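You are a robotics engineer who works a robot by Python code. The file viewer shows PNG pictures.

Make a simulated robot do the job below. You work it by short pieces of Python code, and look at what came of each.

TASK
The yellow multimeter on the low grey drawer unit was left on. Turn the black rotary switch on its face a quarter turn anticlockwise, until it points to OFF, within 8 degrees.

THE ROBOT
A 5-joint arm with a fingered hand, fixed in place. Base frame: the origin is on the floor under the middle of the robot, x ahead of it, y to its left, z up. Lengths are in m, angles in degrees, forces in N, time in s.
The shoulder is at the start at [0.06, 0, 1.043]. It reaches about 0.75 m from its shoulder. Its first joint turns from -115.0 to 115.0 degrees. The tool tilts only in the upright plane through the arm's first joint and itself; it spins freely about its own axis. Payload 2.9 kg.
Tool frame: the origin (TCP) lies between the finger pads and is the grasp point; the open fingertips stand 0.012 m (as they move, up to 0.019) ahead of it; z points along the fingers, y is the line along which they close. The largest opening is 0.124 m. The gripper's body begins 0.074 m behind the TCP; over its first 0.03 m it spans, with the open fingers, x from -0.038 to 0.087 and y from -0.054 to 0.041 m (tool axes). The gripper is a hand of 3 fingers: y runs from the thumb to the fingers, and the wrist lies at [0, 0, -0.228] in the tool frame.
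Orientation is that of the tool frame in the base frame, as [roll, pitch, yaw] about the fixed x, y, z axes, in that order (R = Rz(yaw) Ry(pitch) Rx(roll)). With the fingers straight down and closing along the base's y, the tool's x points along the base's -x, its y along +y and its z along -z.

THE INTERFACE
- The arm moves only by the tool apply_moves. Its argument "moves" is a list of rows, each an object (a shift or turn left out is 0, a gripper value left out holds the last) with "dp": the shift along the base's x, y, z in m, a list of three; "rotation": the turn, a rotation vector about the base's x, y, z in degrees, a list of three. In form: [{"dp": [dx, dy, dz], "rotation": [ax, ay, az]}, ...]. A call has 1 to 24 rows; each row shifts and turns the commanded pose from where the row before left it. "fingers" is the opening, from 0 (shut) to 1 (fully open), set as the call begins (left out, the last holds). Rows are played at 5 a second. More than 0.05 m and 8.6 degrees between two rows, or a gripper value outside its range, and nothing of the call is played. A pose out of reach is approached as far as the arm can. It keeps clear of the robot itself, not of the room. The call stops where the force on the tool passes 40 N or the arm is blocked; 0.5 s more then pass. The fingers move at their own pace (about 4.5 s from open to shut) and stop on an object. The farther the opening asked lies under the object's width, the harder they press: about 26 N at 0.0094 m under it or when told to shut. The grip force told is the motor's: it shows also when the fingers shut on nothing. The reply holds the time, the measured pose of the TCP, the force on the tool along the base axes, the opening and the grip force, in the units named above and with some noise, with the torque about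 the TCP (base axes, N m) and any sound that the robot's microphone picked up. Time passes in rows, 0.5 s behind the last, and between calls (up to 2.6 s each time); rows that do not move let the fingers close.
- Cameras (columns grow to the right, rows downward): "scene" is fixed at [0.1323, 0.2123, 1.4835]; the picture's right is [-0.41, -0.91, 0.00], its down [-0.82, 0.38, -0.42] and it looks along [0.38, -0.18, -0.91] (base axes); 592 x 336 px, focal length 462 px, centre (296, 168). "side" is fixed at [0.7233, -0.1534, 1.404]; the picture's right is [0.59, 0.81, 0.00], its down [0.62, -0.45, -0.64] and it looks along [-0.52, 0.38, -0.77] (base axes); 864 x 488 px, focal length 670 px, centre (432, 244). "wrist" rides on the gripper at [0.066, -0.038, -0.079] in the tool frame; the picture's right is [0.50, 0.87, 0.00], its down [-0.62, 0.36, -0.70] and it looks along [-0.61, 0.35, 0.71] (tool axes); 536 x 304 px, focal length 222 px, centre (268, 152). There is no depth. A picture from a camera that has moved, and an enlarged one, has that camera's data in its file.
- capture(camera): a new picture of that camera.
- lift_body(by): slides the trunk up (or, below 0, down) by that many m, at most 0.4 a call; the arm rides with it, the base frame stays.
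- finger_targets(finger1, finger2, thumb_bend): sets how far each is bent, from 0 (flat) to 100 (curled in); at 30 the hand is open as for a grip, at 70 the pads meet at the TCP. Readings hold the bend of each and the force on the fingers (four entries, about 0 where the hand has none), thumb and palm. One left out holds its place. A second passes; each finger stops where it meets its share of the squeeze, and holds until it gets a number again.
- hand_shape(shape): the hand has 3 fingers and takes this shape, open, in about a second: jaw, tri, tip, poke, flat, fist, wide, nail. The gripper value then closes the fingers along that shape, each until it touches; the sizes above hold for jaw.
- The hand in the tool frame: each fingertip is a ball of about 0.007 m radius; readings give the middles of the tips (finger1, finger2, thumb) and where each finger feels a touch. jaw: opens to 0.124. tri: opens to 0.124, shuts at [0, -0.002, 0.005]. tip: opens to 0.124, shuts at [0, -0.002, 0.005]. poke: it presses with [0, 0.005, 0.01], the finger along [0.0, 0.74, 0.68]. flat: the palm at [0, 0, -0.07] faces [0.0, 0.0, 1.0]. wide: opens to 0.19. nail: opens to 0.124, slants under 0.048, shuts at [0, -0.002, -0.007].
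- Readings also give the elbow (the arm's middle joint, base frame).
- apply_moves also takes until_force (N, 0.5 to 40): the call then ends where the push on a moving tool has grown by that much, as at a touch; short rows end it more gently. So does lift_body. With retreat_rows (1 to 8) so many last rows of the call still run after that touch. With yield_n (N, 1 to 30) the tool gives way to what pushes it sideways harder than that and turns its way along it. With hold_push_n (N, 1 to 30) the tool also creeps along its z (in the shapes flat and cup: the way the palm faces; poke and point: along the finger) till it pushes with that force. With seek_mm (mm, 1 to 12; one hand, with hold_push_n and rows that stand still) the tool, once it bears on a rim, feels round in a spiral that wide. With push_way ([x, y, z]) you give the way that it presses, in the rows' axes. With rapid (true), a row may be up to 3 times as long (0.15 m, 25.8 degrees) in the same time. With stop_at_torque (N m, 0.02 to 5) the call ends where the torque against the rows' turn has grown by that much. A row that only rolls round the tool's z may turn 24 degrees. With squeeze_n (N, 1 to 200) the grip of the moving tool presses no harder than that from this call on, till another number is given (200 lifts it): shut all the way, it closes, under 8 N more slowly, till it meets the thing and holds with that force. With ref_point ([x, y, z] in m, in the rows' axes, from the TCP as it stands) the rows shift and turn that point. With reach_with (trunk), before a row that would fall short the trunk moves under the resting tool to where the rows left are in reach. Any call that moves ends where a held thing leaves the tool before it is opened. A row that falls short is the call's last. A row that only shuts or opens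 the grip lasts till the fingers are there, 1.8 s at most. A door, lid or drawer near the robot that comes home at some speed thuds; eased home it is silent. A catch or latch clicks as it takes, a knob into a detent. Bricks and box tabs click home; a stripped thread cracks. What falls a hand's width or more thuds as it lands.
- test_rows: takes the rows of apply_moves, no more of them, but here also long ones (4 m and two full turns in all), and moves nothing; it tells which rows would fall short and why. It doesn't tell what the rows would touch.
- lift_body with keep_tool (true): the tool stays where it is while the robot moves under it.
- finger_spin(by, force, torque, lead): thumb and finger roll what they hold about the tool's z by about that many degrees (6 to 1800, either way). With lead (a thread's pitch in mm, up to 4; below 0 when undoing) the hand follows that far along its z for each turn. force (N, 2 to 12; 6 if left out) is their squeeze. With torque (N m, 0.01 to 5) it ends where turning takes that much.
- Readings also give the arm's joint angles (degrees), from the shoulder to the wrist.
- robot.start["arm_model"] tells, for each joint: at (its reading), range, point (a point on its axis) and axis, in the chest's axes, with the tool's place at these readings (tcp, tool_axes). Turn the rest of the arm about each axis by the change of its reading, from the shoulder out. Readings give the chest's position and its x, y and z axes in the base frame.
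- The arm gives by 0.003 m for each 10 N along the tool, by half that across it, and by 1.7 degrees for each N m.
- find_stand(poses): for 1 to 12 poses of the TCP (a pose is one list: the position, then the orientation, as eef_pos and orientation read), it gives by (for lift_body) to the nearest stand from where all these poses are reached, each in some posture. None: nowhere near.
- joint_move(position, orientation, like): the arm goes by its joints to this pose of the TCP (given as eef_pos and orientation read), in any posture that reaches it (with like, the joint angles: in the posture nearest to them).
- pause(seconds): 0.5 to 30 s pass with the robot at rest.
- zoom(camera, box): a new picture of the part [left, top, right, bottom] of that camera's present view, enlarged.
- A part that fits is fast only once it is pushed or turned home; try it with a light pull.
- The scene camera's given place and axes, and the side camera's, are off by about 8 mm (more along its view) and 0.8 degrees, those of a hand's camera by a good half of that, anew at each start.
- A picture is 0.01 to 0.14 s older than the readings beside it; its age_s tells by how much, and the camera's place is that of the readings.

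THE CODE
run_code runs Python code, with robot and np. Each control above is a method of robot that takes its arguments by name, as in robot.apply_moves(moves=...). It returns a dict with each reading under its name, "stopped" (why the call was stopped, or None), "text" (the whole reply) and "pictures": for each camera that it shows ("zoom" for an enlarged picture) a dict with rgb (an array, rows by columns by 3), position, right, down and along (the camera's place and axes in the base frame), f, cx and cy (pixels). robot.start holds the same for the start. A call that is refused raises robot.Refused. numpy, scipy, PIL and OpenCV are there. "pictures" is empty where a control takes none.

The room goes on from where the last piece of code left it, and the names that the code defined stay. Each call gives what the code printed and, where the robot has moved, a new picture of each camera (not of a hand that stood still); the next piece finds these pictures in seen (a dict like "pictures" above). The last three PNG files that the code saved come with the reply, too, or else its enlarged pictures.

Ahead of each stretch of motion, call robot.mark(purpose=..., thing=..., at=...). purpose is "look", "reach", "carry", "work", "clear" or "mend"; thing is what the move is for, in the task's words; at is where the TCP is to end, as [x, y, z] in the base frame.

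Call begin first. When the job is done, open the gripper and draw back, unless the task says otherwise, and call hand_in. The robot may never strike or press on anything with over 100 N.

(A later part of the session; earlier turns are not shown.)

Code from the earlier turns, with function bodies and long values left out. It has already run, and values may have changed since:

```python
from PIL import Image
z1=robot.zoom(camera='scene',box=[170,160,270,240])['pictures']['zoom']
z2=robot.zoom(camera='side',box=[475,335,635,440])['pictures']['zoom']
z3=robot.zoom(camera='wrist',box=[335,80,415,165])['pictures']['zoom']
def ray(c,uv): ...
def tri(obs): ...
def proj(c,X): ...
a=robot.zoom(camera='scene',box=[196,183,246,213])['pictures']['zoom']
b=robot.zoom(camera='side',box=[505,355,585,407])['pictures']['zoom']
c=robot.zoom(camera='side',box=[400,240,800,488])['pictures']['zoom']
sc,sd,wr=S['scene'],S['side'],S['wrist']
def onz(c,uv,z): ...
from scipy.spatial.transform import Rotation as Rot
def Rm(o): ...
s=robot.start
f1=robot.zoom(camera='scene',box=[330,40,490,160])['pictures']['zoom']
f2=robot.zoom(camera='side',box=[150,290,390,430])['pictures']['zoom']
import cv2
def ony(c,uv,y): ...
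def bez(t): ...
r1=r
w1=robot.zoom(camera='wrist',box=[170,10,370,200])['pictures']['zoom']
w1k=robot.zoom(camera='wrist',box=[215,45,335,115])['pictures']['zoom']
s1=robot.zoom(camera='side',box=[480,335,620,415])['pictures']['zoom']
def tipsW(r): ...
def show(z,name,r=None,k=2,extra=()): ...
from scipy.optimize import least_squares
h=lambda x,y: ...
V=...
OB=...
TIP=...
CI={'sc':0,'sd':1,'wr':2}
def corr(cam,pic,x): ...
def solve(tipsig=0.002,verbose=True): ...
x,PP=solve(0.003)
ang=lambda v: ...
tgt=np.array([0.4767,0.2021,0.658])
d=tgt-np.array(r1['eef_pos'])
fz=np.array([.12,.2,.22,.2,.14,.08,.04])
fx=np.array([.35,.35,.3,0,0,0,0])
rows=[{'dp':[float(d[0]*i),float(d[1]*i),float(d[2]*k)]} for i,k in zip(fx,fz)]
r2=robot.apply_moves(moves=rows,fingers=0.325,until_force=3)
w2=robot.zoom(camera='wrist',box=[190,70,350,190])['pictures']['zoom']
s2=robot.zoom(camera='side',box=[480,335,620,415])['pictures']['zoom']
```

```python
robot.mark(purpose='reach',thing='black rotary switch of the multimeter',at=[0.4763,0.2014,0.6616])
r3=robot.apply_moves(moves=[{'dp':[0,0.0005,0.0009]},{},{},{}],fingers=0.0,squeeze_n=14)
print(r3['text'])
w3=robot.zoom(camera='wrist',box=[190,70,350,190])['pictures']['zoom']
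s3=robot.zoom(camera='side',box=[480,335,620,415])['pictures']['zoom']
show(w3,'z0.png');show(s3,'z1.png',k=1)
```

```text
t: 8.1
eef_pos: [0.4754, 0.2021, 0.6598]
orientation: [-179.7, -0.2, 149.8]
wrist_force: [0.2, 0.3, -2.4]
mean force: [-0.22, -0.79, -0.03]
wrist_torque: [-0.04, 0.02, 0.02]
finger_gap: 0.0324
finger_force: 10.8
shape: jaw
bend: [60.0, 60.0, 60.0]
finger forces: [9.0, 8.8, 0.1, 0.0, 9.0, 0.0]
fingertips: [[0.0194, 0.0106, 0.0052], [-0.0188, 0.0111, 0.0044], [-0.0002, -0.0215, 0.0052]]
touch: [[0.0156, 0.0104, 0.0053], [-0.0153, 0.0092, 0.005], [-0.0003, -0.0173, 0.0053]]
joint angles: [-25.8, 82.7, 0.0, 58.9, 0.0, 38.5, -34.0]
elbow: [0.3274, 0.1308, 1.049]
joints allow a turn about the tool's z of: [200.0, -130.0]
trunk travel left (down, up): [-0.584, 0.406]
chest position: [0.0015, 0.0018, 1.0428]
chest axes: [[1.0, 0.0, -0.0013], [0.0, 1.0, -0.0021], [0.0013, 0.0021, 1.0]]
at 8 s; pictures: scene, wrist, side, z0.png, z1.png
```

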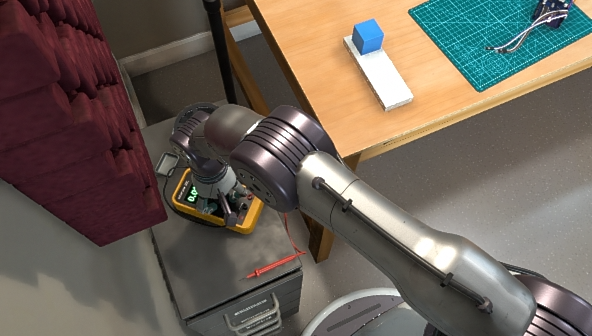

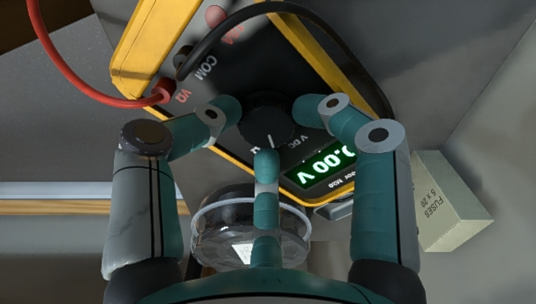

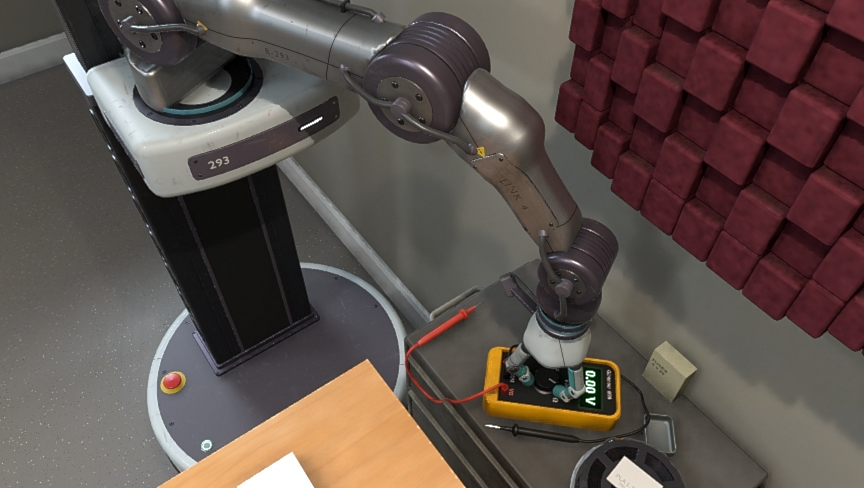

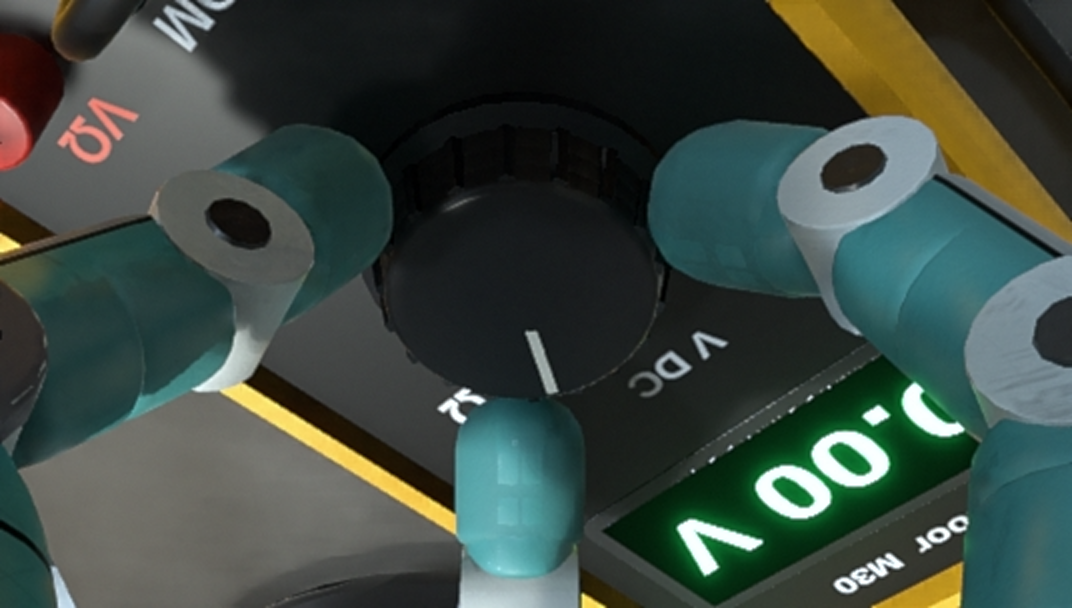

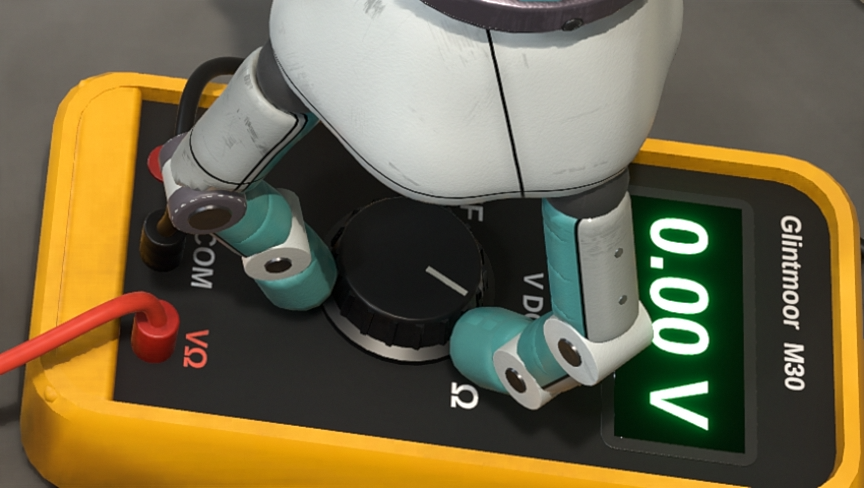

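```python
robot.mark(purpose='work',thing='black rotary switch of the multimeter',at=[0.476,0.2017,0.661])
st=[3,6,8,8,8,8,8,8,8,8,7,5,3,2];print(sum(st))
r4=robot.apply_moves(moves=[{'rotation':[0,0,k]} for k in st],stop_at_torque=0.35)
print(r4['text'])
w4=robot.zoom(camera='wrist',box=[190,70,350,190])['pictures']['zoom']
s4=robot.zoom(camera='side',box=[480,335,620,415])['pictures']['zoom']
show(w4,'z0.png');show(s4,'z1.png',k=1)
```

```text
90
t: 11.3
eef_pos: [0.4747, 0.2025, 0.6628]
orientation: [180.0, -0.1, -120.1]
wrist_force: [-0.4, 0.6, -3.4]
wrist_torque: [-0.01, -0.01, -0.01]
finger_gap: 0.0325
finger_force: 14.0
shape: jaw
bend: [60.0, 60.0, 60.0]
finger forces: [12.6, 11.9, 0.0, 0.0, 11.9, 0.0]
fingertips: [[0.0191, 0.0107, 0.0057], [-0.019, 0.0115, 0.0045], [0.0002, -0.0218, 0.0039]]
touch: [[0.0161, 0.0097, 0.0048], [-0.0145, 0.0097, 0.0041], [0.0, -0.0186, 0.004]]
joint angles: [-25.9, 82.3, 0.0, 59.8, 0.0, 37.9, -124.0]
elbow: [0.3258, 0.1292, 1.0483]
joints allow a turn about the tool's z of: [290.0, -40.0]
trunk travel left (down, up): [-0.584, 0.406]
chest position: [0.0016, 0.0019, 1.0429]
chest axes: [[1.0, 0.0, -0.0014], [0.0, 1.0, -0.0022], [0.0014, 0.0022, 1.0]]
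at 11 s; pictures: scene, wrist, side, z0.png, z1.png
```

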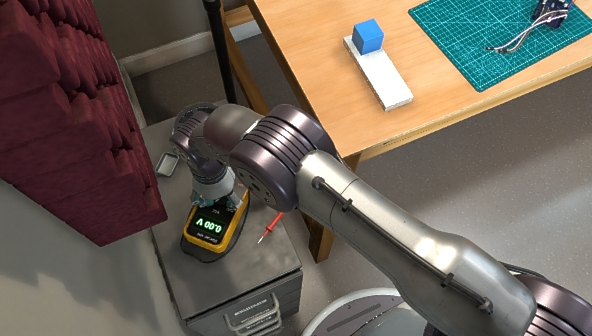

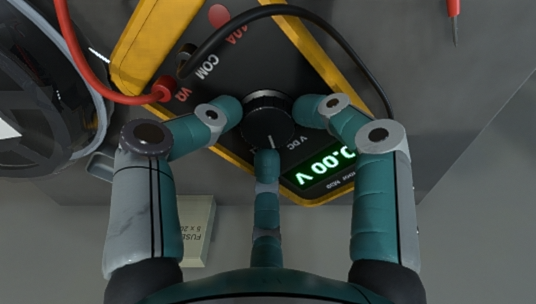

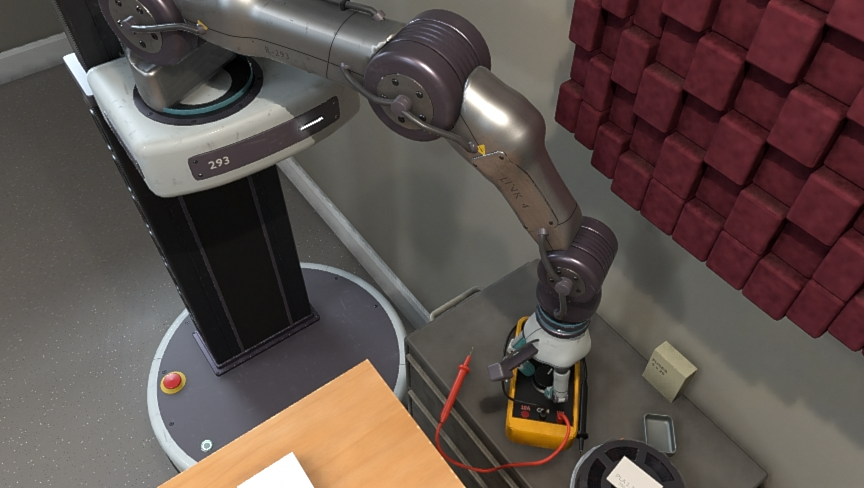

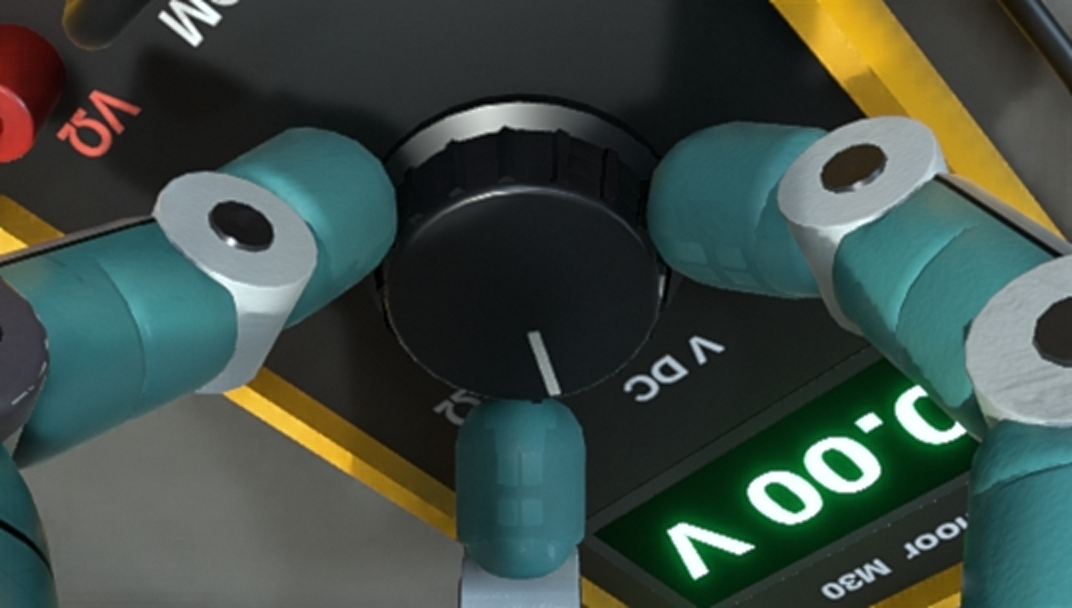

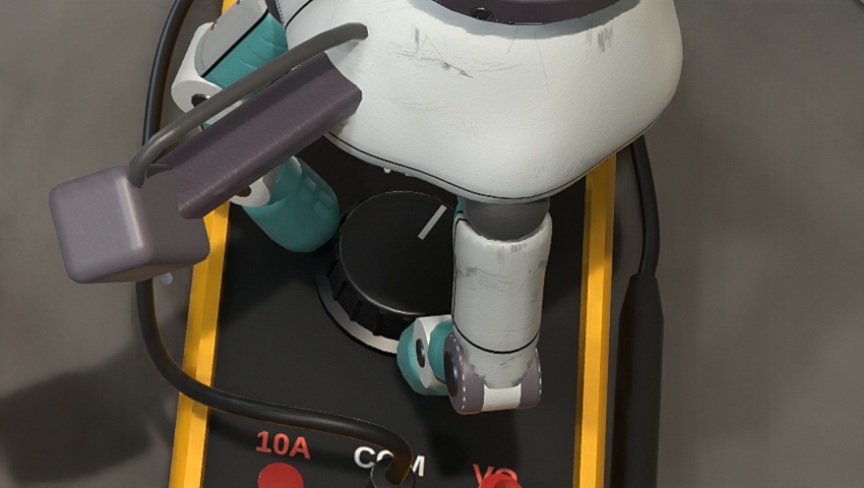

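```python
robot.mark(purpose='mend',thing='yellow multimeter, back to how it lay',at=[0.476,0.2017,0.661])
r5=robot.apply_moves(moves=[{'rotation':[0,0,-k]} for k in (4,8,11,12,12,12,12,10,6,3)])
print(r5['text'])
w5=robot.zoom(camera='wrist',box=[190,70,350,190])['pictures']['zoom']
s5=robot.zoom(camera='side',box=[480,335,620,415])['pictures']['zoom']
show(w5,'z0.png');show(s5,'z1.png',k=1)
```

```text
t: 13.7
eef_pos: [0.475, 0.2022, 0.6624]
orientation: [-179.8, -0.1, 150.0]
wrist_force: [0.4, 0.7, -2.9]
wrist_torque: [0.0, 0.07, 0.0]
finger_gap: 0.0325
finger_force: 14.1
shape: jaw
bend: [60.0, 60.0, 60.0]
finger forces: [12.9, 12.0, 0.1, 0.0, 12.0, 0.1]
fingertips: [[0.0197, 0.0106, 0.0036], [-0.019, 0.0115, 0.0045], [-0.0003, -0.0214, 0.0051]]
touch: [[0.0165, 0.0102, 0.0039], [-0.0148, 0.0107, 0.0037], [-0.0005, -0.0178, 0.0035]]
joint angles: [-25.9, 82.6, 0.0, 59.0, 0.0, 38.5, -34.2]
elbow: [0.3262, 0.1281, 1.0483]
joints allow a turn about the tool's z of: [200.0, -130.0]
trunk travel left (down, up): [-0.584, 0.406]
chest position: [0.0016, 0.0018, 1.0429]
chest axes: [[1.0, 0.0, -0.0014], [0.0, 1.0, -0.0022], [0.0014, 0.0022, 1.0]]
heard: thud
at 14 s; pictures: scene, wrist, side, z0.png, z1.png
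```

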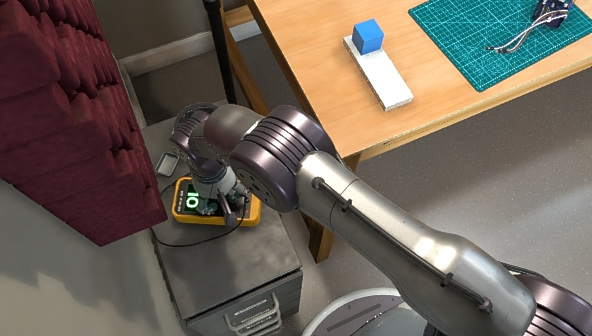

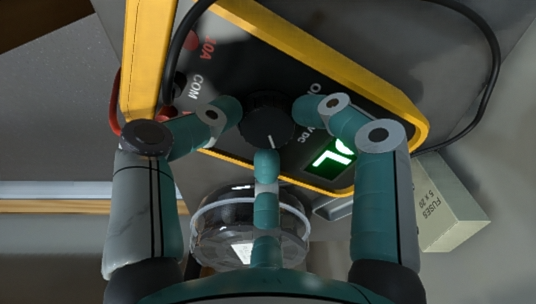

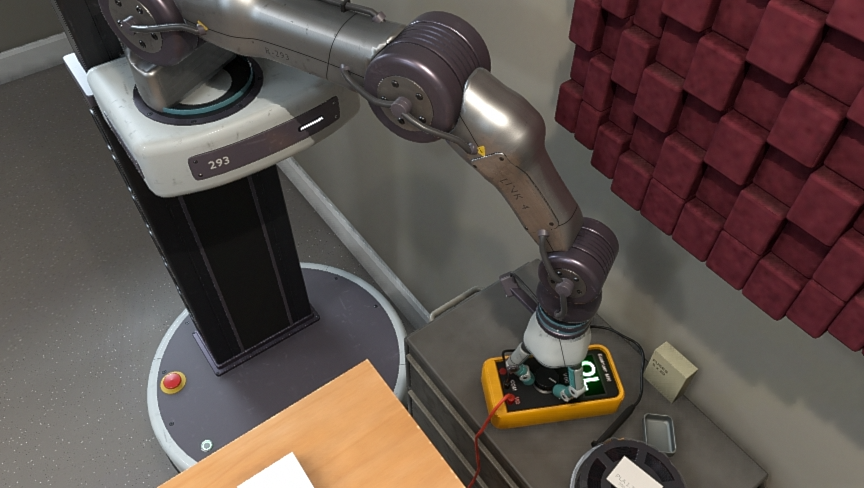

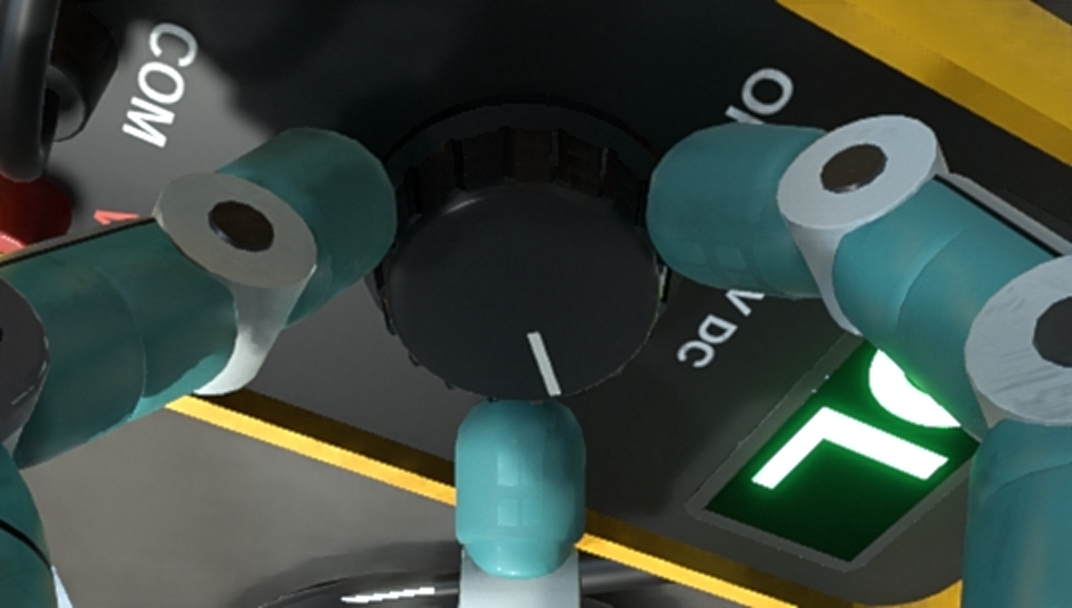

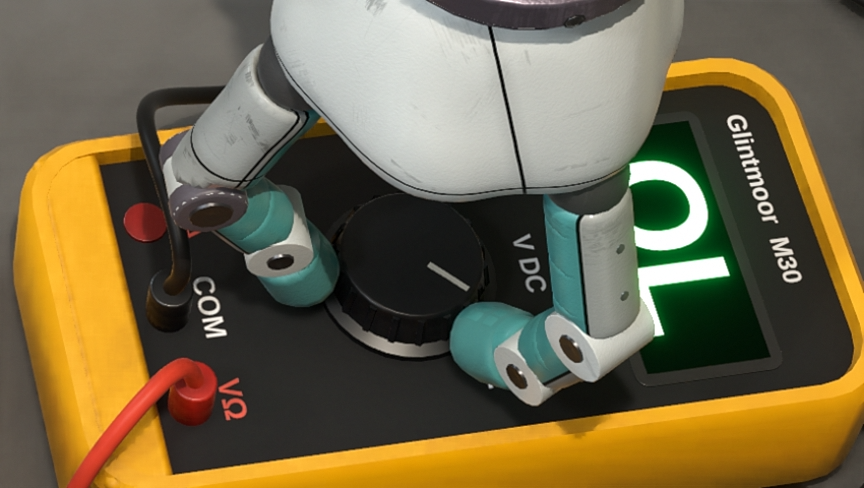

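```python
A1=robot.zoom(camera='scene',box=[140,150,340,300])['pictures']['zoom']
A2=robot.zoom(camera='side',box=[400,300,720,488])['pictures']['zoom']
A3=robot.capture(camera='wrist')['pictures']['wrist']
show(A1,'z0.png');show(A2,'z1.png',k=1.5);show(A3,'z2.png')
```

```text
at 17 s; pictures: z0.png, z1.png, z2.png
```

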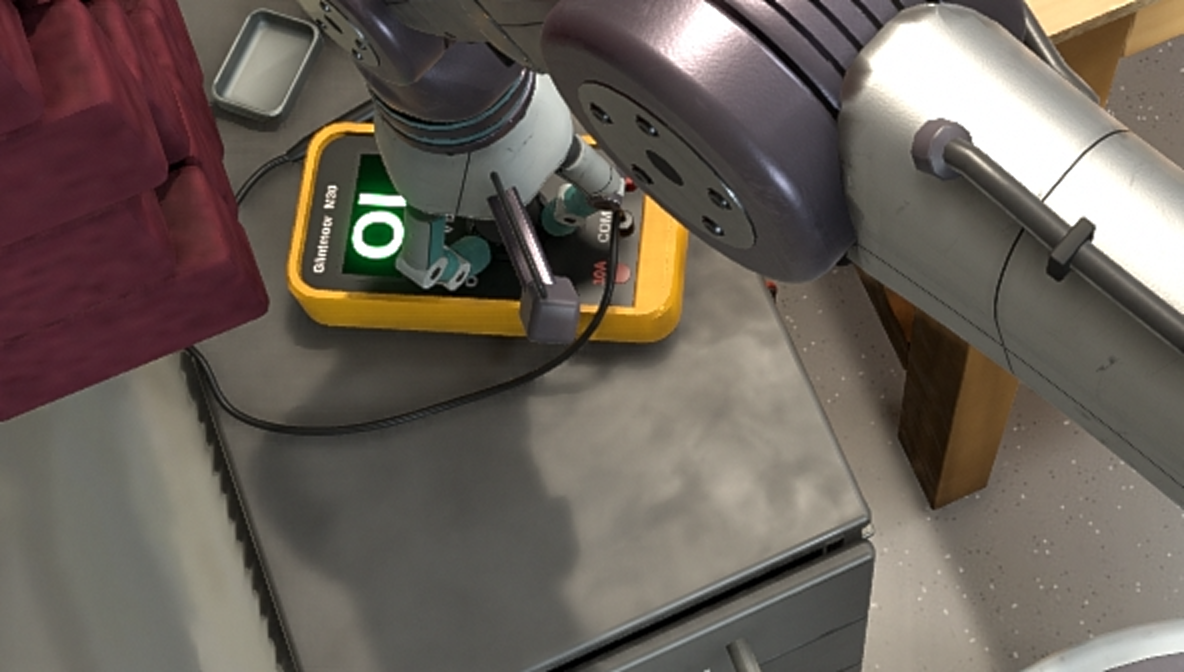

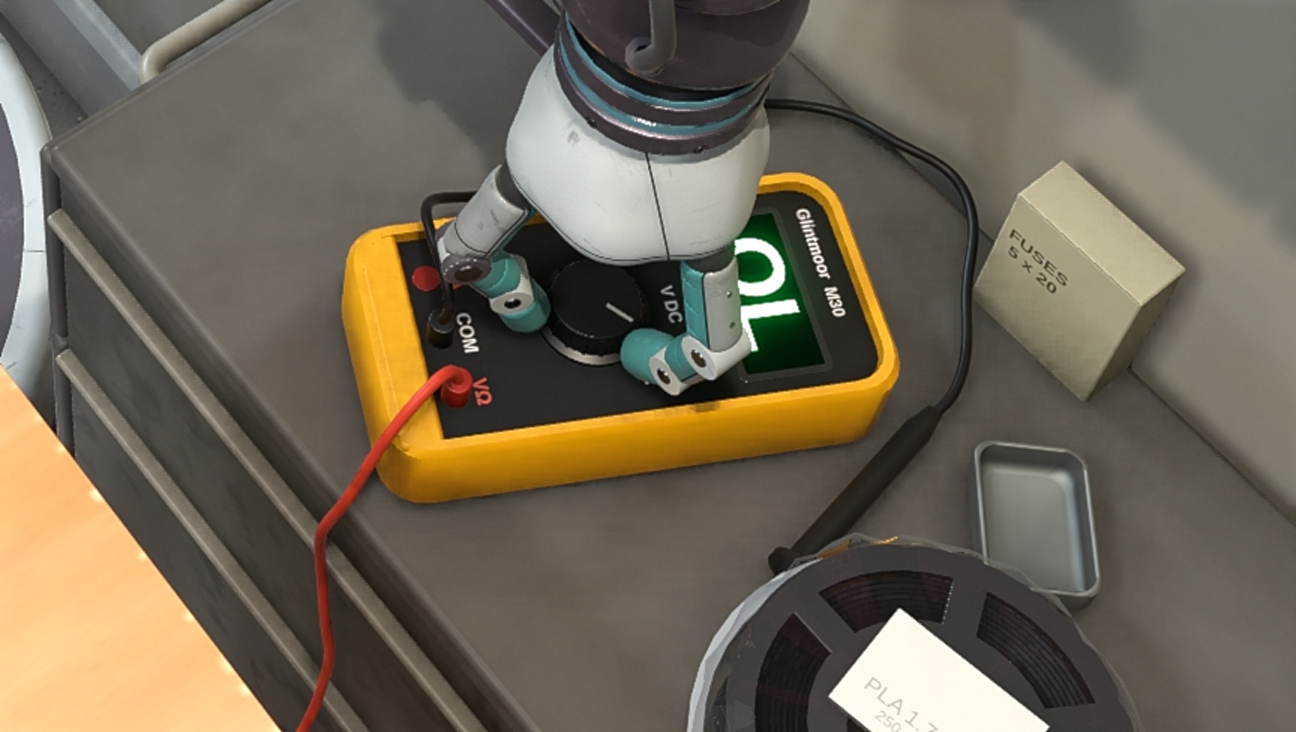

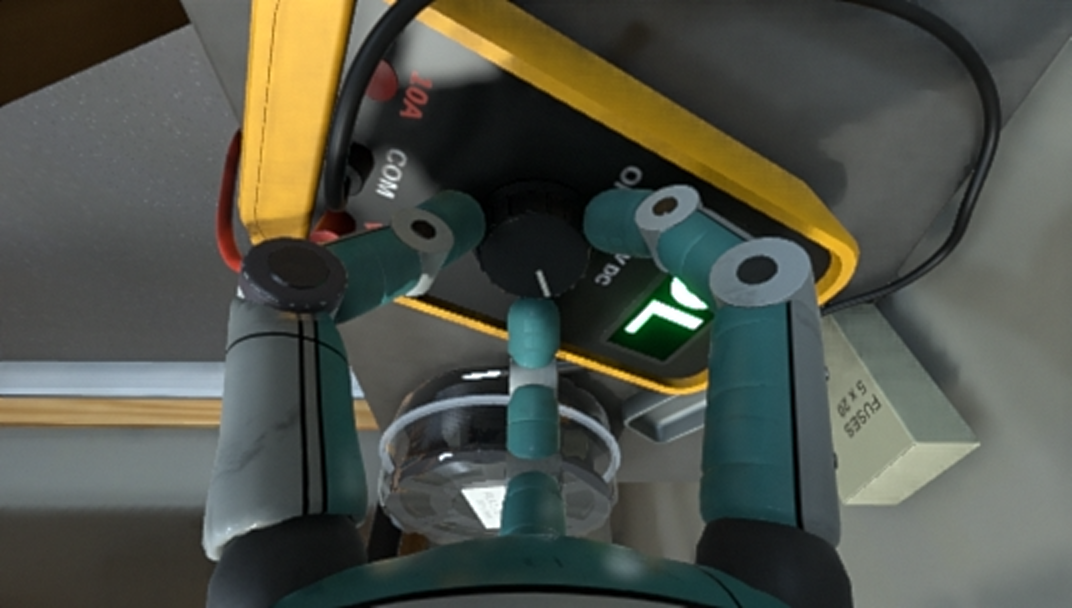

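```python
def C(cam,p): return corr(cam,p,x)
zf=0.6435
print('old heading',ang(onz(C('sd',z2),(716,371),zf)-onz(C('sd',z2),(166,304),zf)), ang(onz(C('sd',s3),(532,303),zf)-onz(C('sd',s3),(200,258),zf)))
print('old bottom edge',ang(onz(C('sd',s3),(143,101),zf)-onz(C('sd',s3),(114,399),zf)))
print('new bottom edge',ang(onz(C('sd',s5),(95,156),zf)-onz(C('sd',s5),(172,473),zf)))
zt=0.619
for n,uv in (('red tip',(203,121)),('red collar',(164,146)),('red rear',(75,205)),('blk tip',(206,365)),('blk collar',(265,374)),('blk rear',(391,393))):
    print(n,onz(C('sd',c),uv,zt))
k=1/1.5
for n,uv in (('blk collar now',(783*k,562*k)),('blk rear now',(935*k,410*k)),('unit corner',(50*k,150*k)),('unit edge',(535*k,730*k))):
    print(n,onz(C('sd',A2),uv,zt),onz(C('sd',A2),uv,0.612))
print('unit corner',tri([(C('sd',A2),(50*k,150*k)),(C('sc',A1),(868/2,520/2))]))
print('blk rear',tri([(C('sd',A2),(935*k,410*k)),(C('sc',A1),(290/2,155/2))]))
print('red bit',[onz(C('sc',A1),(772/2,288/2),z) for z in (0.35,0.4,0.45,0.5)])
print('red plug',onz(C('sd',A2),(455*k,378*k),0.657))
for uv in ((380,445),(322,535),(328,660),(303,730)):
    print(uv,[onz(C('sd',A2),(uv[0]*k,uv[1]*k),z) for z in (0.66,0.63,0.6,0.57,0.54)])
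for uv in ((240,268),(224,220),(238,135)):
    print('w',uv,[onz(C('wr',A3),(uv[0]/2,uv[1]/2),z) for z in (0.66,0.63,0.6,0.57,0.54)])
```

```text
old heading 46.41457280823002 45.330808664636756
old bottom edge 135.41815379609096
new bottom edge 152.80334415525897
red tip [0.3236 0.2274 0.619 ]
red collar [0.3242 0.1915 0.619 ]
red rear [0.3267 0.1125 0.619 ]
blk tip [0.4703 0.112  0.619 ]
blk collar [0.4967 0.1382 0.619 ]
blk rear [0.552  0.1933 0.619 ]
blk collar now [0.5674 0.2044 0.619 ] [0.566  0.2076 0.612 ]
blk rear now [0.5594 0.2809 0.619 ] [0.5579 0.2848 0.612 ]
unit corner [0.3098 0.1043 0.619 ] [0.3061 0.1066 0.612 ]
unit edge [0.5615 0.1071 0.619 ] [0.56   0.1094 0.612 ]
unit corner (array([0.302 , 0.1101, 0.6034]), [0.0008, 0.0008])
blk rear (array([0.5586, 0.2818, 0.6165]), [0.0005, 0.0005])
red bit [array([0.4964, 0.0758, 0.35  ]), array([0.4803, 0.0819, 0.4   ]), array([0.4642, 0.0879, 0.45  ]), array([0.4481, 0.0939, 0.5   ])]
red plug [0.4721 0.147  0.657 ]
(380, 445) [array([0.4768, 0.1129, 0.66  ]), array([0.4668, 0.1236, 0.63  ]), array([0.4569, 0.1343, 0.6   ]), array([0.4469, 0.145 , 0.57  ]), array([0.4369, 0.1557, 0.54  ])]
(322, 535) [array([0.489 , 0.0807, 0.66  ]), array([0.4795, 0.0901, 0.63  ]), array([0.4701, 0.0995, 0.6   ]), array([0.4606, 0.1089, 0.57  ]), array([0.4511, 0.1183, 0.54  ])]
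(328, 660) [array([0.5197, 0.0586, 0.66  ]), array([0.5115, 0.0671, 0.63  ]), array([0.5033, 0.0756, 0.6   ]), array([0.495 , 0.0841, 0.57  ]), array([0.4868, 0.0926, 0.54  ])]
(303, 730) [array([0.5314, 0.0403, 0.66  ]), array([0.5236, 0.0481, 0.63  ]), array([0.5159, 0.0558, 0.6   ]), array([0.5081, 0.0636, 0.57  ]), array([0.5003, 0.0714, 0.54  ])]
w (240, 268) [array([0.4745, 0.1283, 0.66  ]), array([0.4995, 0.1022, 0.63  ]), array([0.5245, 0.0761, 0.6   ]), array([0.5496, 0.0499, 0.57  ]), array([0.5746, 0.0238, 0.54  ])]
w (224, 220) [array([0.4601, 0.1312, 0.66  ]), array([0.4801, 0.1061, 0.63  ]), array([0.5002, 0.081 , 0.6   ]), array([0.5202, 0.0559, 0.57  ]), array([0.5403, 0.0308, 0.54  ])]
w (238, 135) [array([0.44  , 0.1438, 0.66  ]), array([0.4531, 0.1231, 0.63  ]), array([0.4662, 0.1023, 0.6   ]), array([0.4793, 0.0816, 0.57  ]), array([0.4924, 0.0609, 0.54  ])]
at 17 s; pictures: none, as the robot has not moved
```

```python
robot.mark(purpose='mend',thing='yellow multimeter, back to how it lay',at=[0.476,0.2017,0.662])
r6=robot.apply_moves(moves=[{'rotation':[0,0,-k]} for k in (2,3,4,4,3,2)])
print(r6['text'])
s6=robot.zoom(camera='side',box=[480,335,620,415])['pictures']['zoom']
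show(s6,'z1.png',k=1)
```

```text
t: 18.2
eef_pos: [0.4749, 0.2024, 0.6631]
orientation: [-179.8, 0.0, 131.9]
wrist_force: [-0.2, 0.5, -4.2]
wrist_torque: [-0.05, 0.03, 0.02]
finger_gap: 0.0325
finger_force: 13.7
shape: jaw
bend: [60.0, 60.0, 60.0]
finger forces: [12.9, 12.0, 0.0, 0.0, 12.0, 0.0]
fingertips: [[0.0197, 0.0106, 0.0036], [-0.019, 0.0115, 0.0045], [0.0001, -0.0223, 0.0041]]
touch: [[0.0156, 0.0106, 0.0043], [-0.0154, 0.0104, 0.0044], [0.0002, -0.0178, 0.0039]]
joint angles: [-25.9, 82.4, 0.0, 59.5, 0.0, 38.2, -16.0]
elbow: [0.3256, 0.1291, 1.048]
joints allow a turn about the tool's z of: [180.0, -150.0]
trunk travel left (down, up): [-0.584, 0.406]
chest position: [0.0015, 0.0019, 1.0429]
chest axes: [[1.0, 0.0, -0.0014], [0.0, 1.0, -0.0022], [0.0014, 0.0022, 1.0]]
heard: click
at 18 s; pictures: scene, wrist, side, z1.png
```

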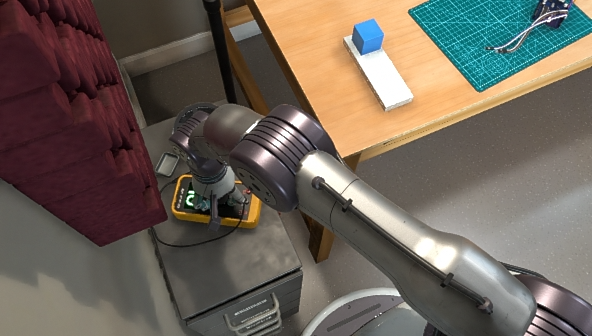

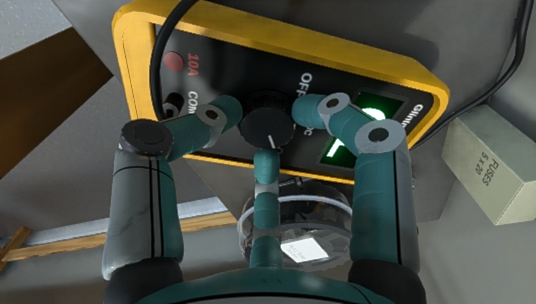

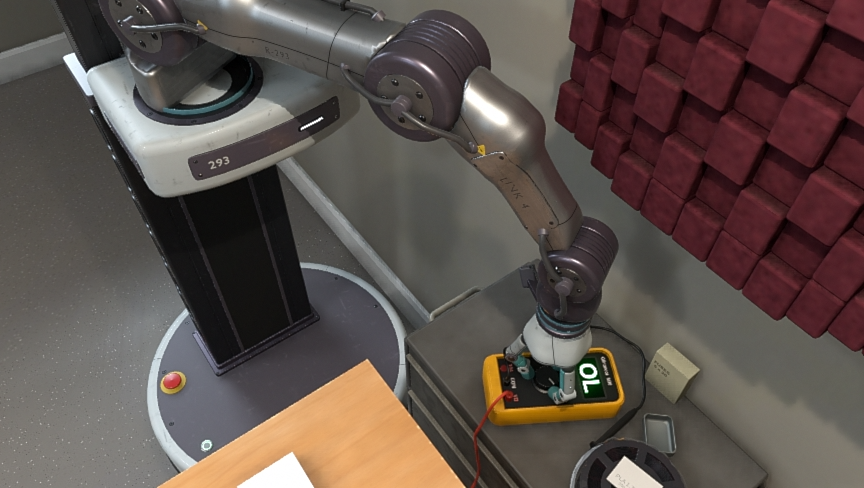

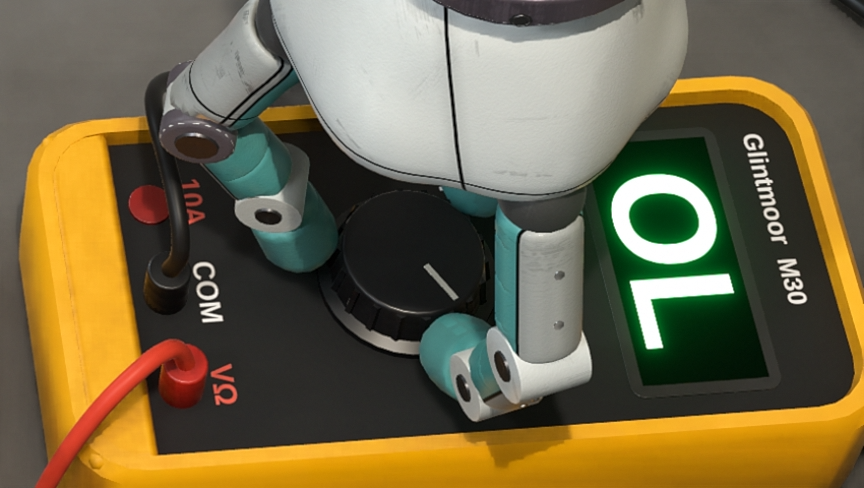

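```python
print('edge',ang(onz(C('sd',s6),(107,145),zf)-onz(C('sd',s6),(158,454),zf)))
r7=robot.apply_moves(moves=[{'rotation':[0,0,-k]} for k in (2,3,3,3,2)])
print(r7['text'])
s7=robot.zoom(camera='side',box=[480,335,620,415])['pictures']['zoom']
show(s7,'z0.png',k=1)
robot.mark(purpose='work',thing='black rotary switch of the multimeter',at=[0.476,0.202,0.658])
r8=robot.apply_moves(moves=[{'dp':[0,0,-0.001]}]*3+[{}]*3,hold_push_n=8,squeeze_n=18)
print(r8['text'])
s8=robot.zoom(camera='side',box=[480,335,620,415])['pictures']['zoom']
w8=robot.zoom(camera='wrist',box=[190,70,350,190])['pictures']['zoom']
show(s8,'z1.png',k=1);show(w8,'z2.png')
```

```text
edge 148.8156681057735
t: 19.7
eef_pos: [0.476, 0.2025, 0.6609]
orientation: [-179.7, 0.1, 119.2]
wrist_force: [-0.1, -0.1, -2.8]
wrist_torque: [0.0, 0.03, 0.03]
finger_gap: 0.0325
finger_force: 13.6
shape: jaw
bend: [60.0, 60.0, 60.0]
finger forces: [12.8, 11.9, 0.0, 0.0, 11.9, 0.0]
fingertips: [[0.0197, 0.0106, 0.0036], [-0.019, 0.0115, 0.0045], [-0.0002, -0.0219, 0.0053]]
touch: [[0.0161, 0.0102, 0.0039], [-0.0154, 0.0095, 0.0044], [0.0006, -0.0177, 0.0049]]
joint angles: [-25.8, 82.6, 0.0, 59.0, 0.0, 38.6, -3.4]
elbow: [0.3257, 0.1294, 1.0487]
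joints allow a turn about the tool's z of: [170.0, -160.0]
trunk travel left (down, up): [-0.584, 0.406]
chest position: [0.0015, 0.0019, 1.0429]
chest axes: [[1.0, 0.0, -0.0014], [0.0, 1.0, -0.0022], [0.0014, 0.0022, 1.0]]
t: 21.4
eef_pos: [0.475, 0.2022, 0.659]
orientation: [-179.8, 0.1, 119.2]
wrist_force: [-4.1, -1.4, 8.4]
mean force: [-1.01, -2.09, 9.66]
wrist_torque: [0.0, 0.03, -0.02]
finger_gap: 0.0328
finger_force: 17.8
shape: jaw
bend: [60.0, 61.0, 60.0]
finger forces: [17.3, 17.0, 0.1, 0.0, 18.3, 0.0]
fingertips: [[0.0197, 0.0106, 0.0036], [-0.019, 0.0115, 0.0045], [-0.0004, -0.0201, 0.0038]]
touch: [[0.0161, 0.0101, 0.0041], [-0.0148, 0.0098, 0.0033], [0.0001, -0.0173, 0.0044]]
joint angles: [-25.8, 83.4, 0.0, 57.9, 0.0, 38.8, -3.4]
elbow: [0.3246, 0.132, 1.0456]
joints allow a turn about the tool's z of: [170.0, -160.0]
trunk travel left (down, up): [-0.584, 0.406]
chest position: [0.0015, 0.0008, 1.0421]
chest axes: [[1.0, 0.0, 0.0001], [0.0, 1.0, -0.0013], [-0.0001, 0.0013, 1.0]]
at 22 s; pictures: scene, wrist, side, z0.png, z1.png, z2.png
```

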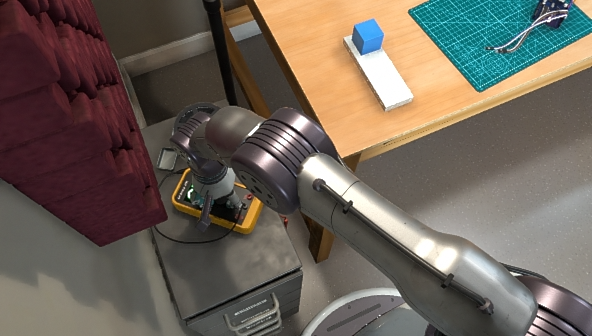

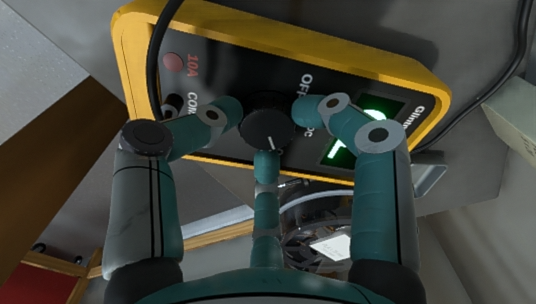

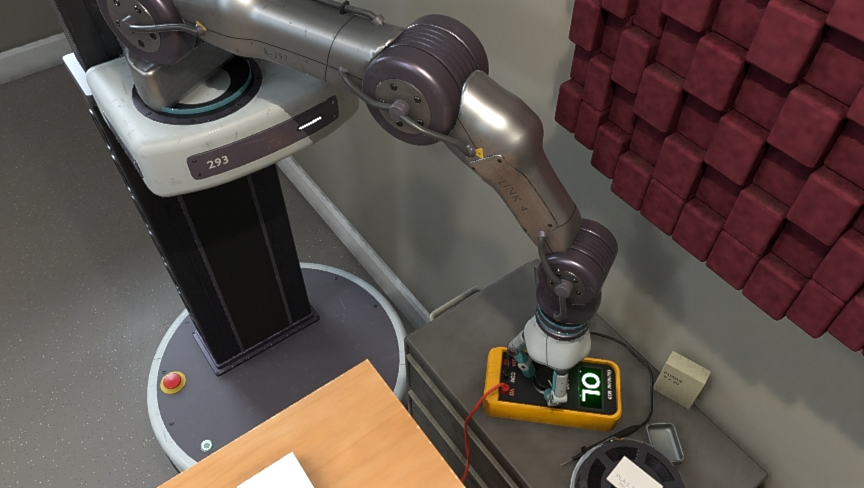

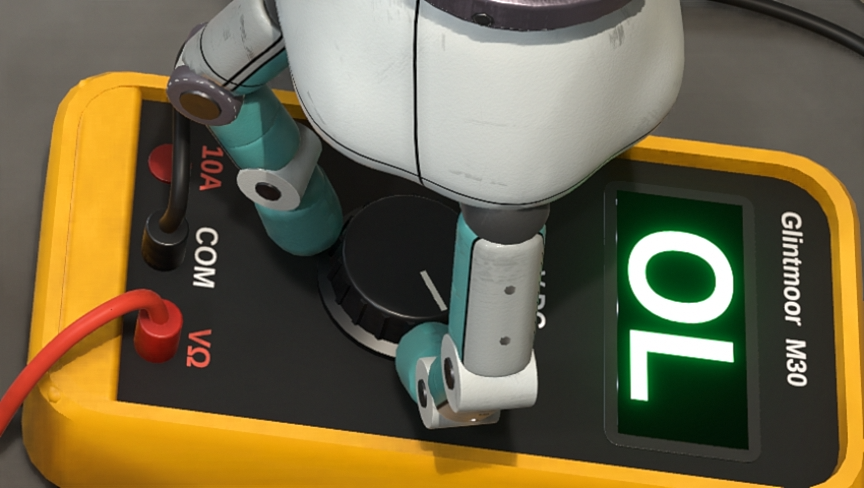

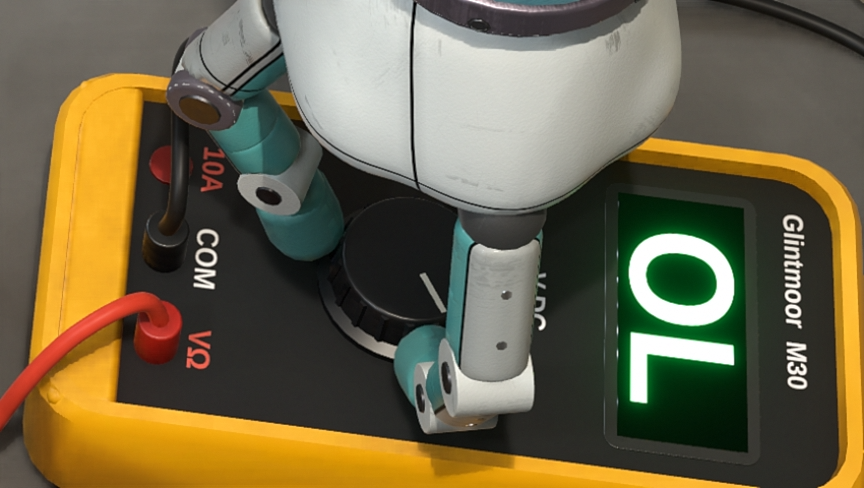

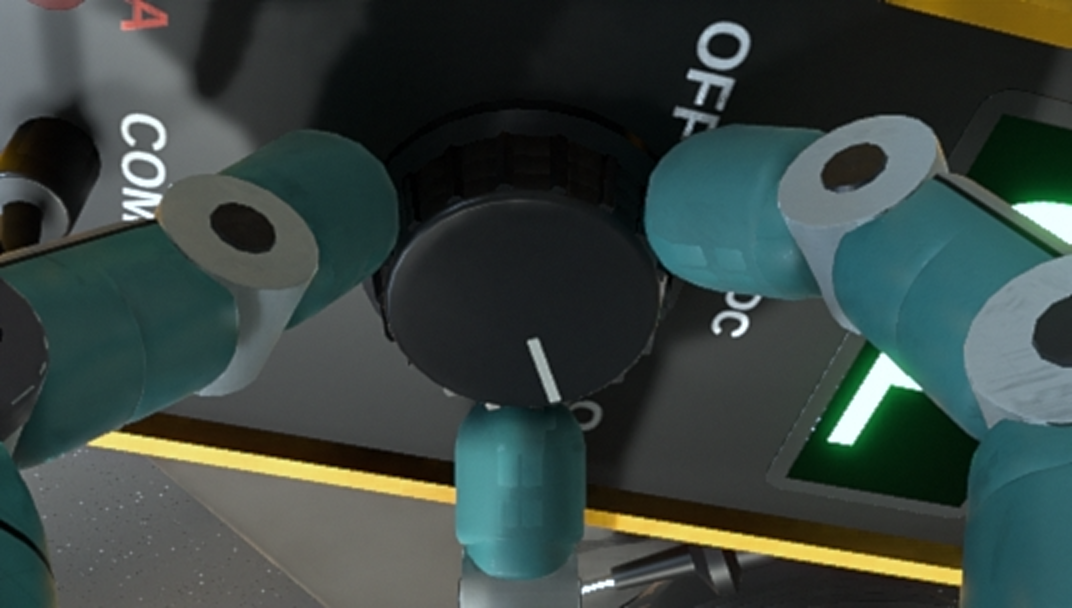

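```python
r9=robot.apply_moves(moves=[{'rotation':[0,0,k]} for k in (2,4,5,4)],hold_push_n=8)
print(r9['text'])
s9=robot.zoom(camera='side',box=[480,335,620,415])['pictures']['zoom']
w9=robot.zoom(camera='wrist',box=[190,70,350,190])['pictures']['zoom']
show(s9,'z1.png',k=1);show(w9,'z2.png')
```

```text
t: 25.4
eef_pos: [0.475, 0.2023, 0.6591]
orientation: [180.0, 0.1, 133.7]
wrist_force: [0.6, -2.4, 7.8]
wrist_torque: [0.01, 0.02, 0.0]
finger_gap: 0.0328
finger_force: 18.0
shape: jaw
bend: [60.0, 61.0, 60.0]
finger forces: [16.7, 17.9, 0.1, 0.0, 17.6, 0.0]
fingertips: [[0.0197, 0.0106, 0.0036], [-0.019, 0.0115, 0.0045], [-0.0004, -0.0201, 0.0038]]
touch: [[0.016, 0.0108, 0.0039], [-0.0151, 0.0093, 0.0044], [0.0002, -0.0177, 0.0044]]
joint angles: [-25.8, 83.2, 0.0, 58.4, 0.0, 38.3, -18.0]
elbow: [0.3268, 0.1293, 1.0458]
joints allow a turn about the tool's z of: [190.0, -150.0]
trunk travel left (down, up): [-0.584, 0.406]
chest position: [0.0016, 0.0009, 1.0421]
chest axes: [[1.0, 0.0, 0.0], [0.0, 1.0, -0.0014], [0.0, 0.0014, 1.0]]
at 26 s; pictures: scene, wrist, side, z1.png, z2.png
```

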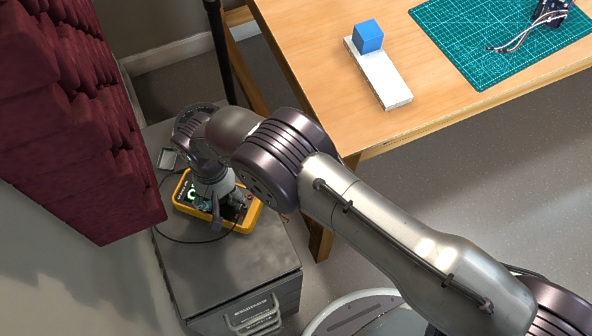

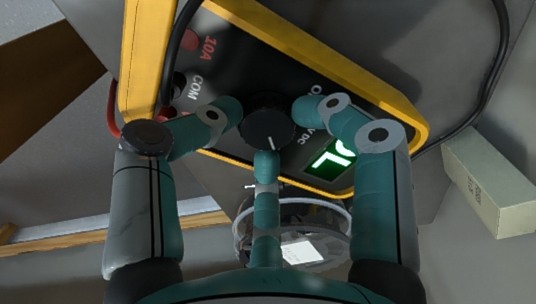

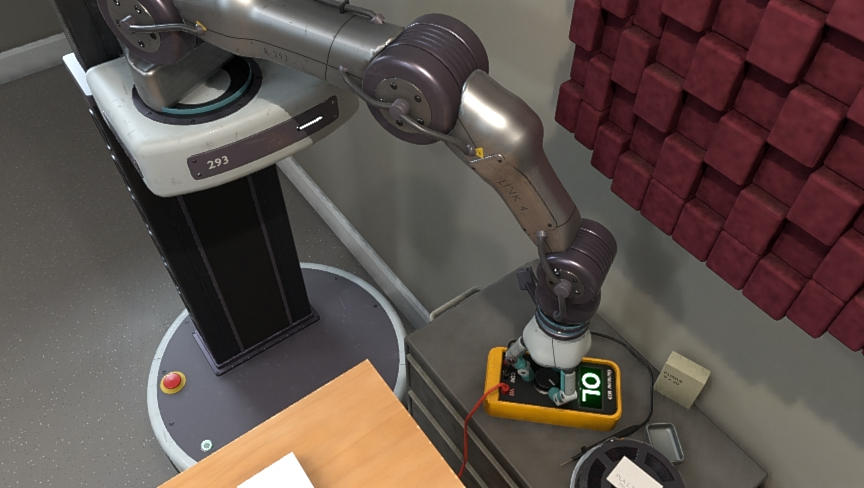

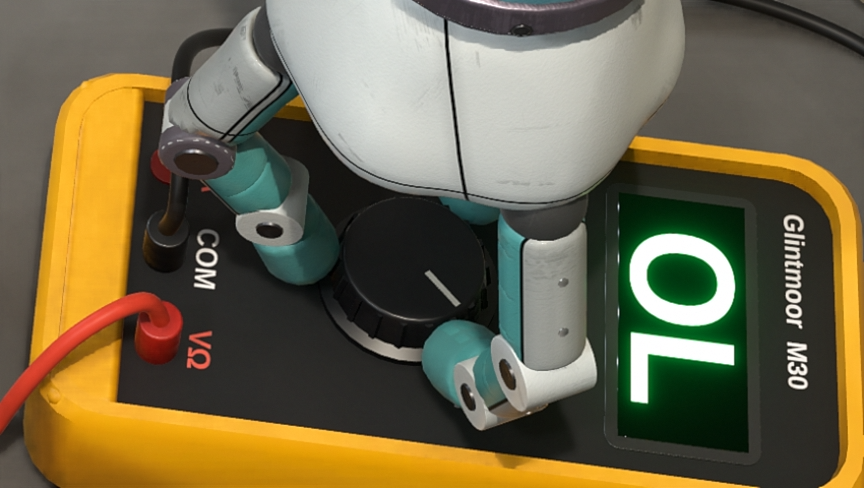

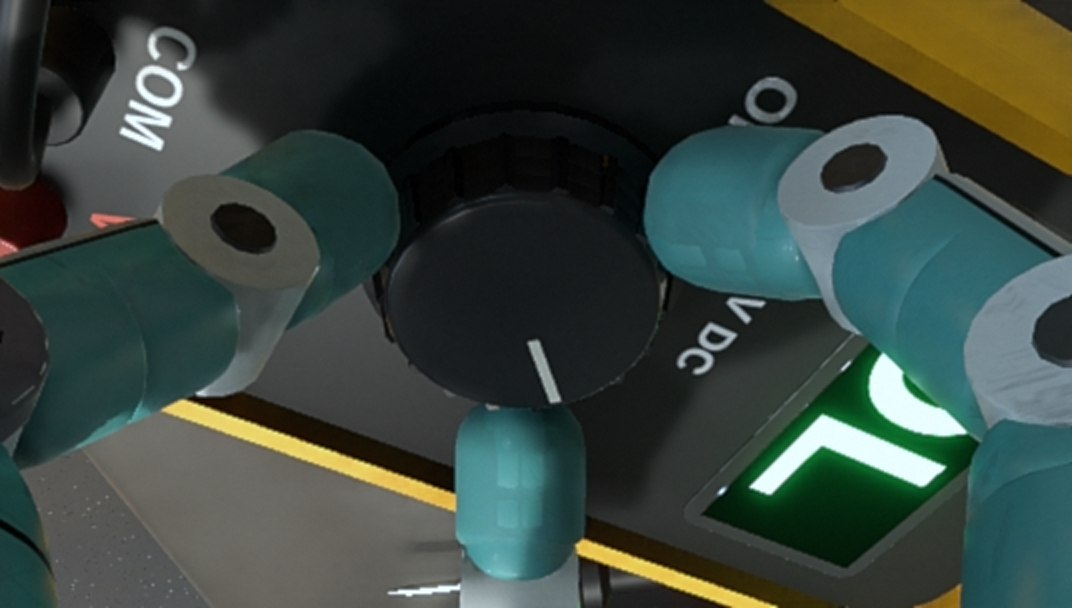

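```python
st=[3,6,8,8,8,8,8,8,8,8,8,8,7,5,3,1.3];print(sum(st))
r10=robot.apply_moves(moves=[{'rotation':[0,0,k]} for k in st],hold_push_n=8)
print(r10['text'])
s10=robot.zoom(camera='side',box=[480,335,620,415])['pictures']['zoom']
w10=robot.zoom(camera='wrist',box=[190,70,350,190])['pictures']['zoom']
show(s10,'z1.png',k=1);show(w10,'z2.png')
```

```text
105.3
t: 32.0
eef_pos: [0.477, 0.2035, 0.6587]
orientation: [-179.9, 0.0, -120.8]
wrist_force: [1.1, 0.4, 7.4]
wrist_torque: [-0.04, -0.03, -0.02]
finger_gap: 0.033
finger_force: 18.3
shape: jaw
bend: [60.0, 61.0, 60.0]
finger forces: [17.7, 18.1, 0.0, 0.0, 17.3, 0.0]
fingertips: [[0.0197, 0.0106, 0.0036], [-0.019, 0.0115, 0.0045], [-0.0004, -0.0201, 0.0038]]
touch: [[0.0165, 0.01, 0.004], [-0.0151, 0.0095, 0.004], [0.0003, -0.0174, 0.0041]]
joint angles: [-25.9, 83.2, 0.0, 58.4, 0.0, 38.2, -123.4]
elbow: [0.3268, 0.1293, 1.0458]
joints allow a turn about the tool's z of: [290.0, -40.0]
trunk travel left (down, up): [-0.584, 0.406]
chest position: [0.0019, 0.0012, 1.0421]
chest axes: [[1.0, 0.0, -0.0003], [0.0, 1.0, -0.0018], [0.0003, 0.0018, 1.0]]
heard: click, click
at 32 s; pictures: scene, wrist, side, z1.png, z2.png
```

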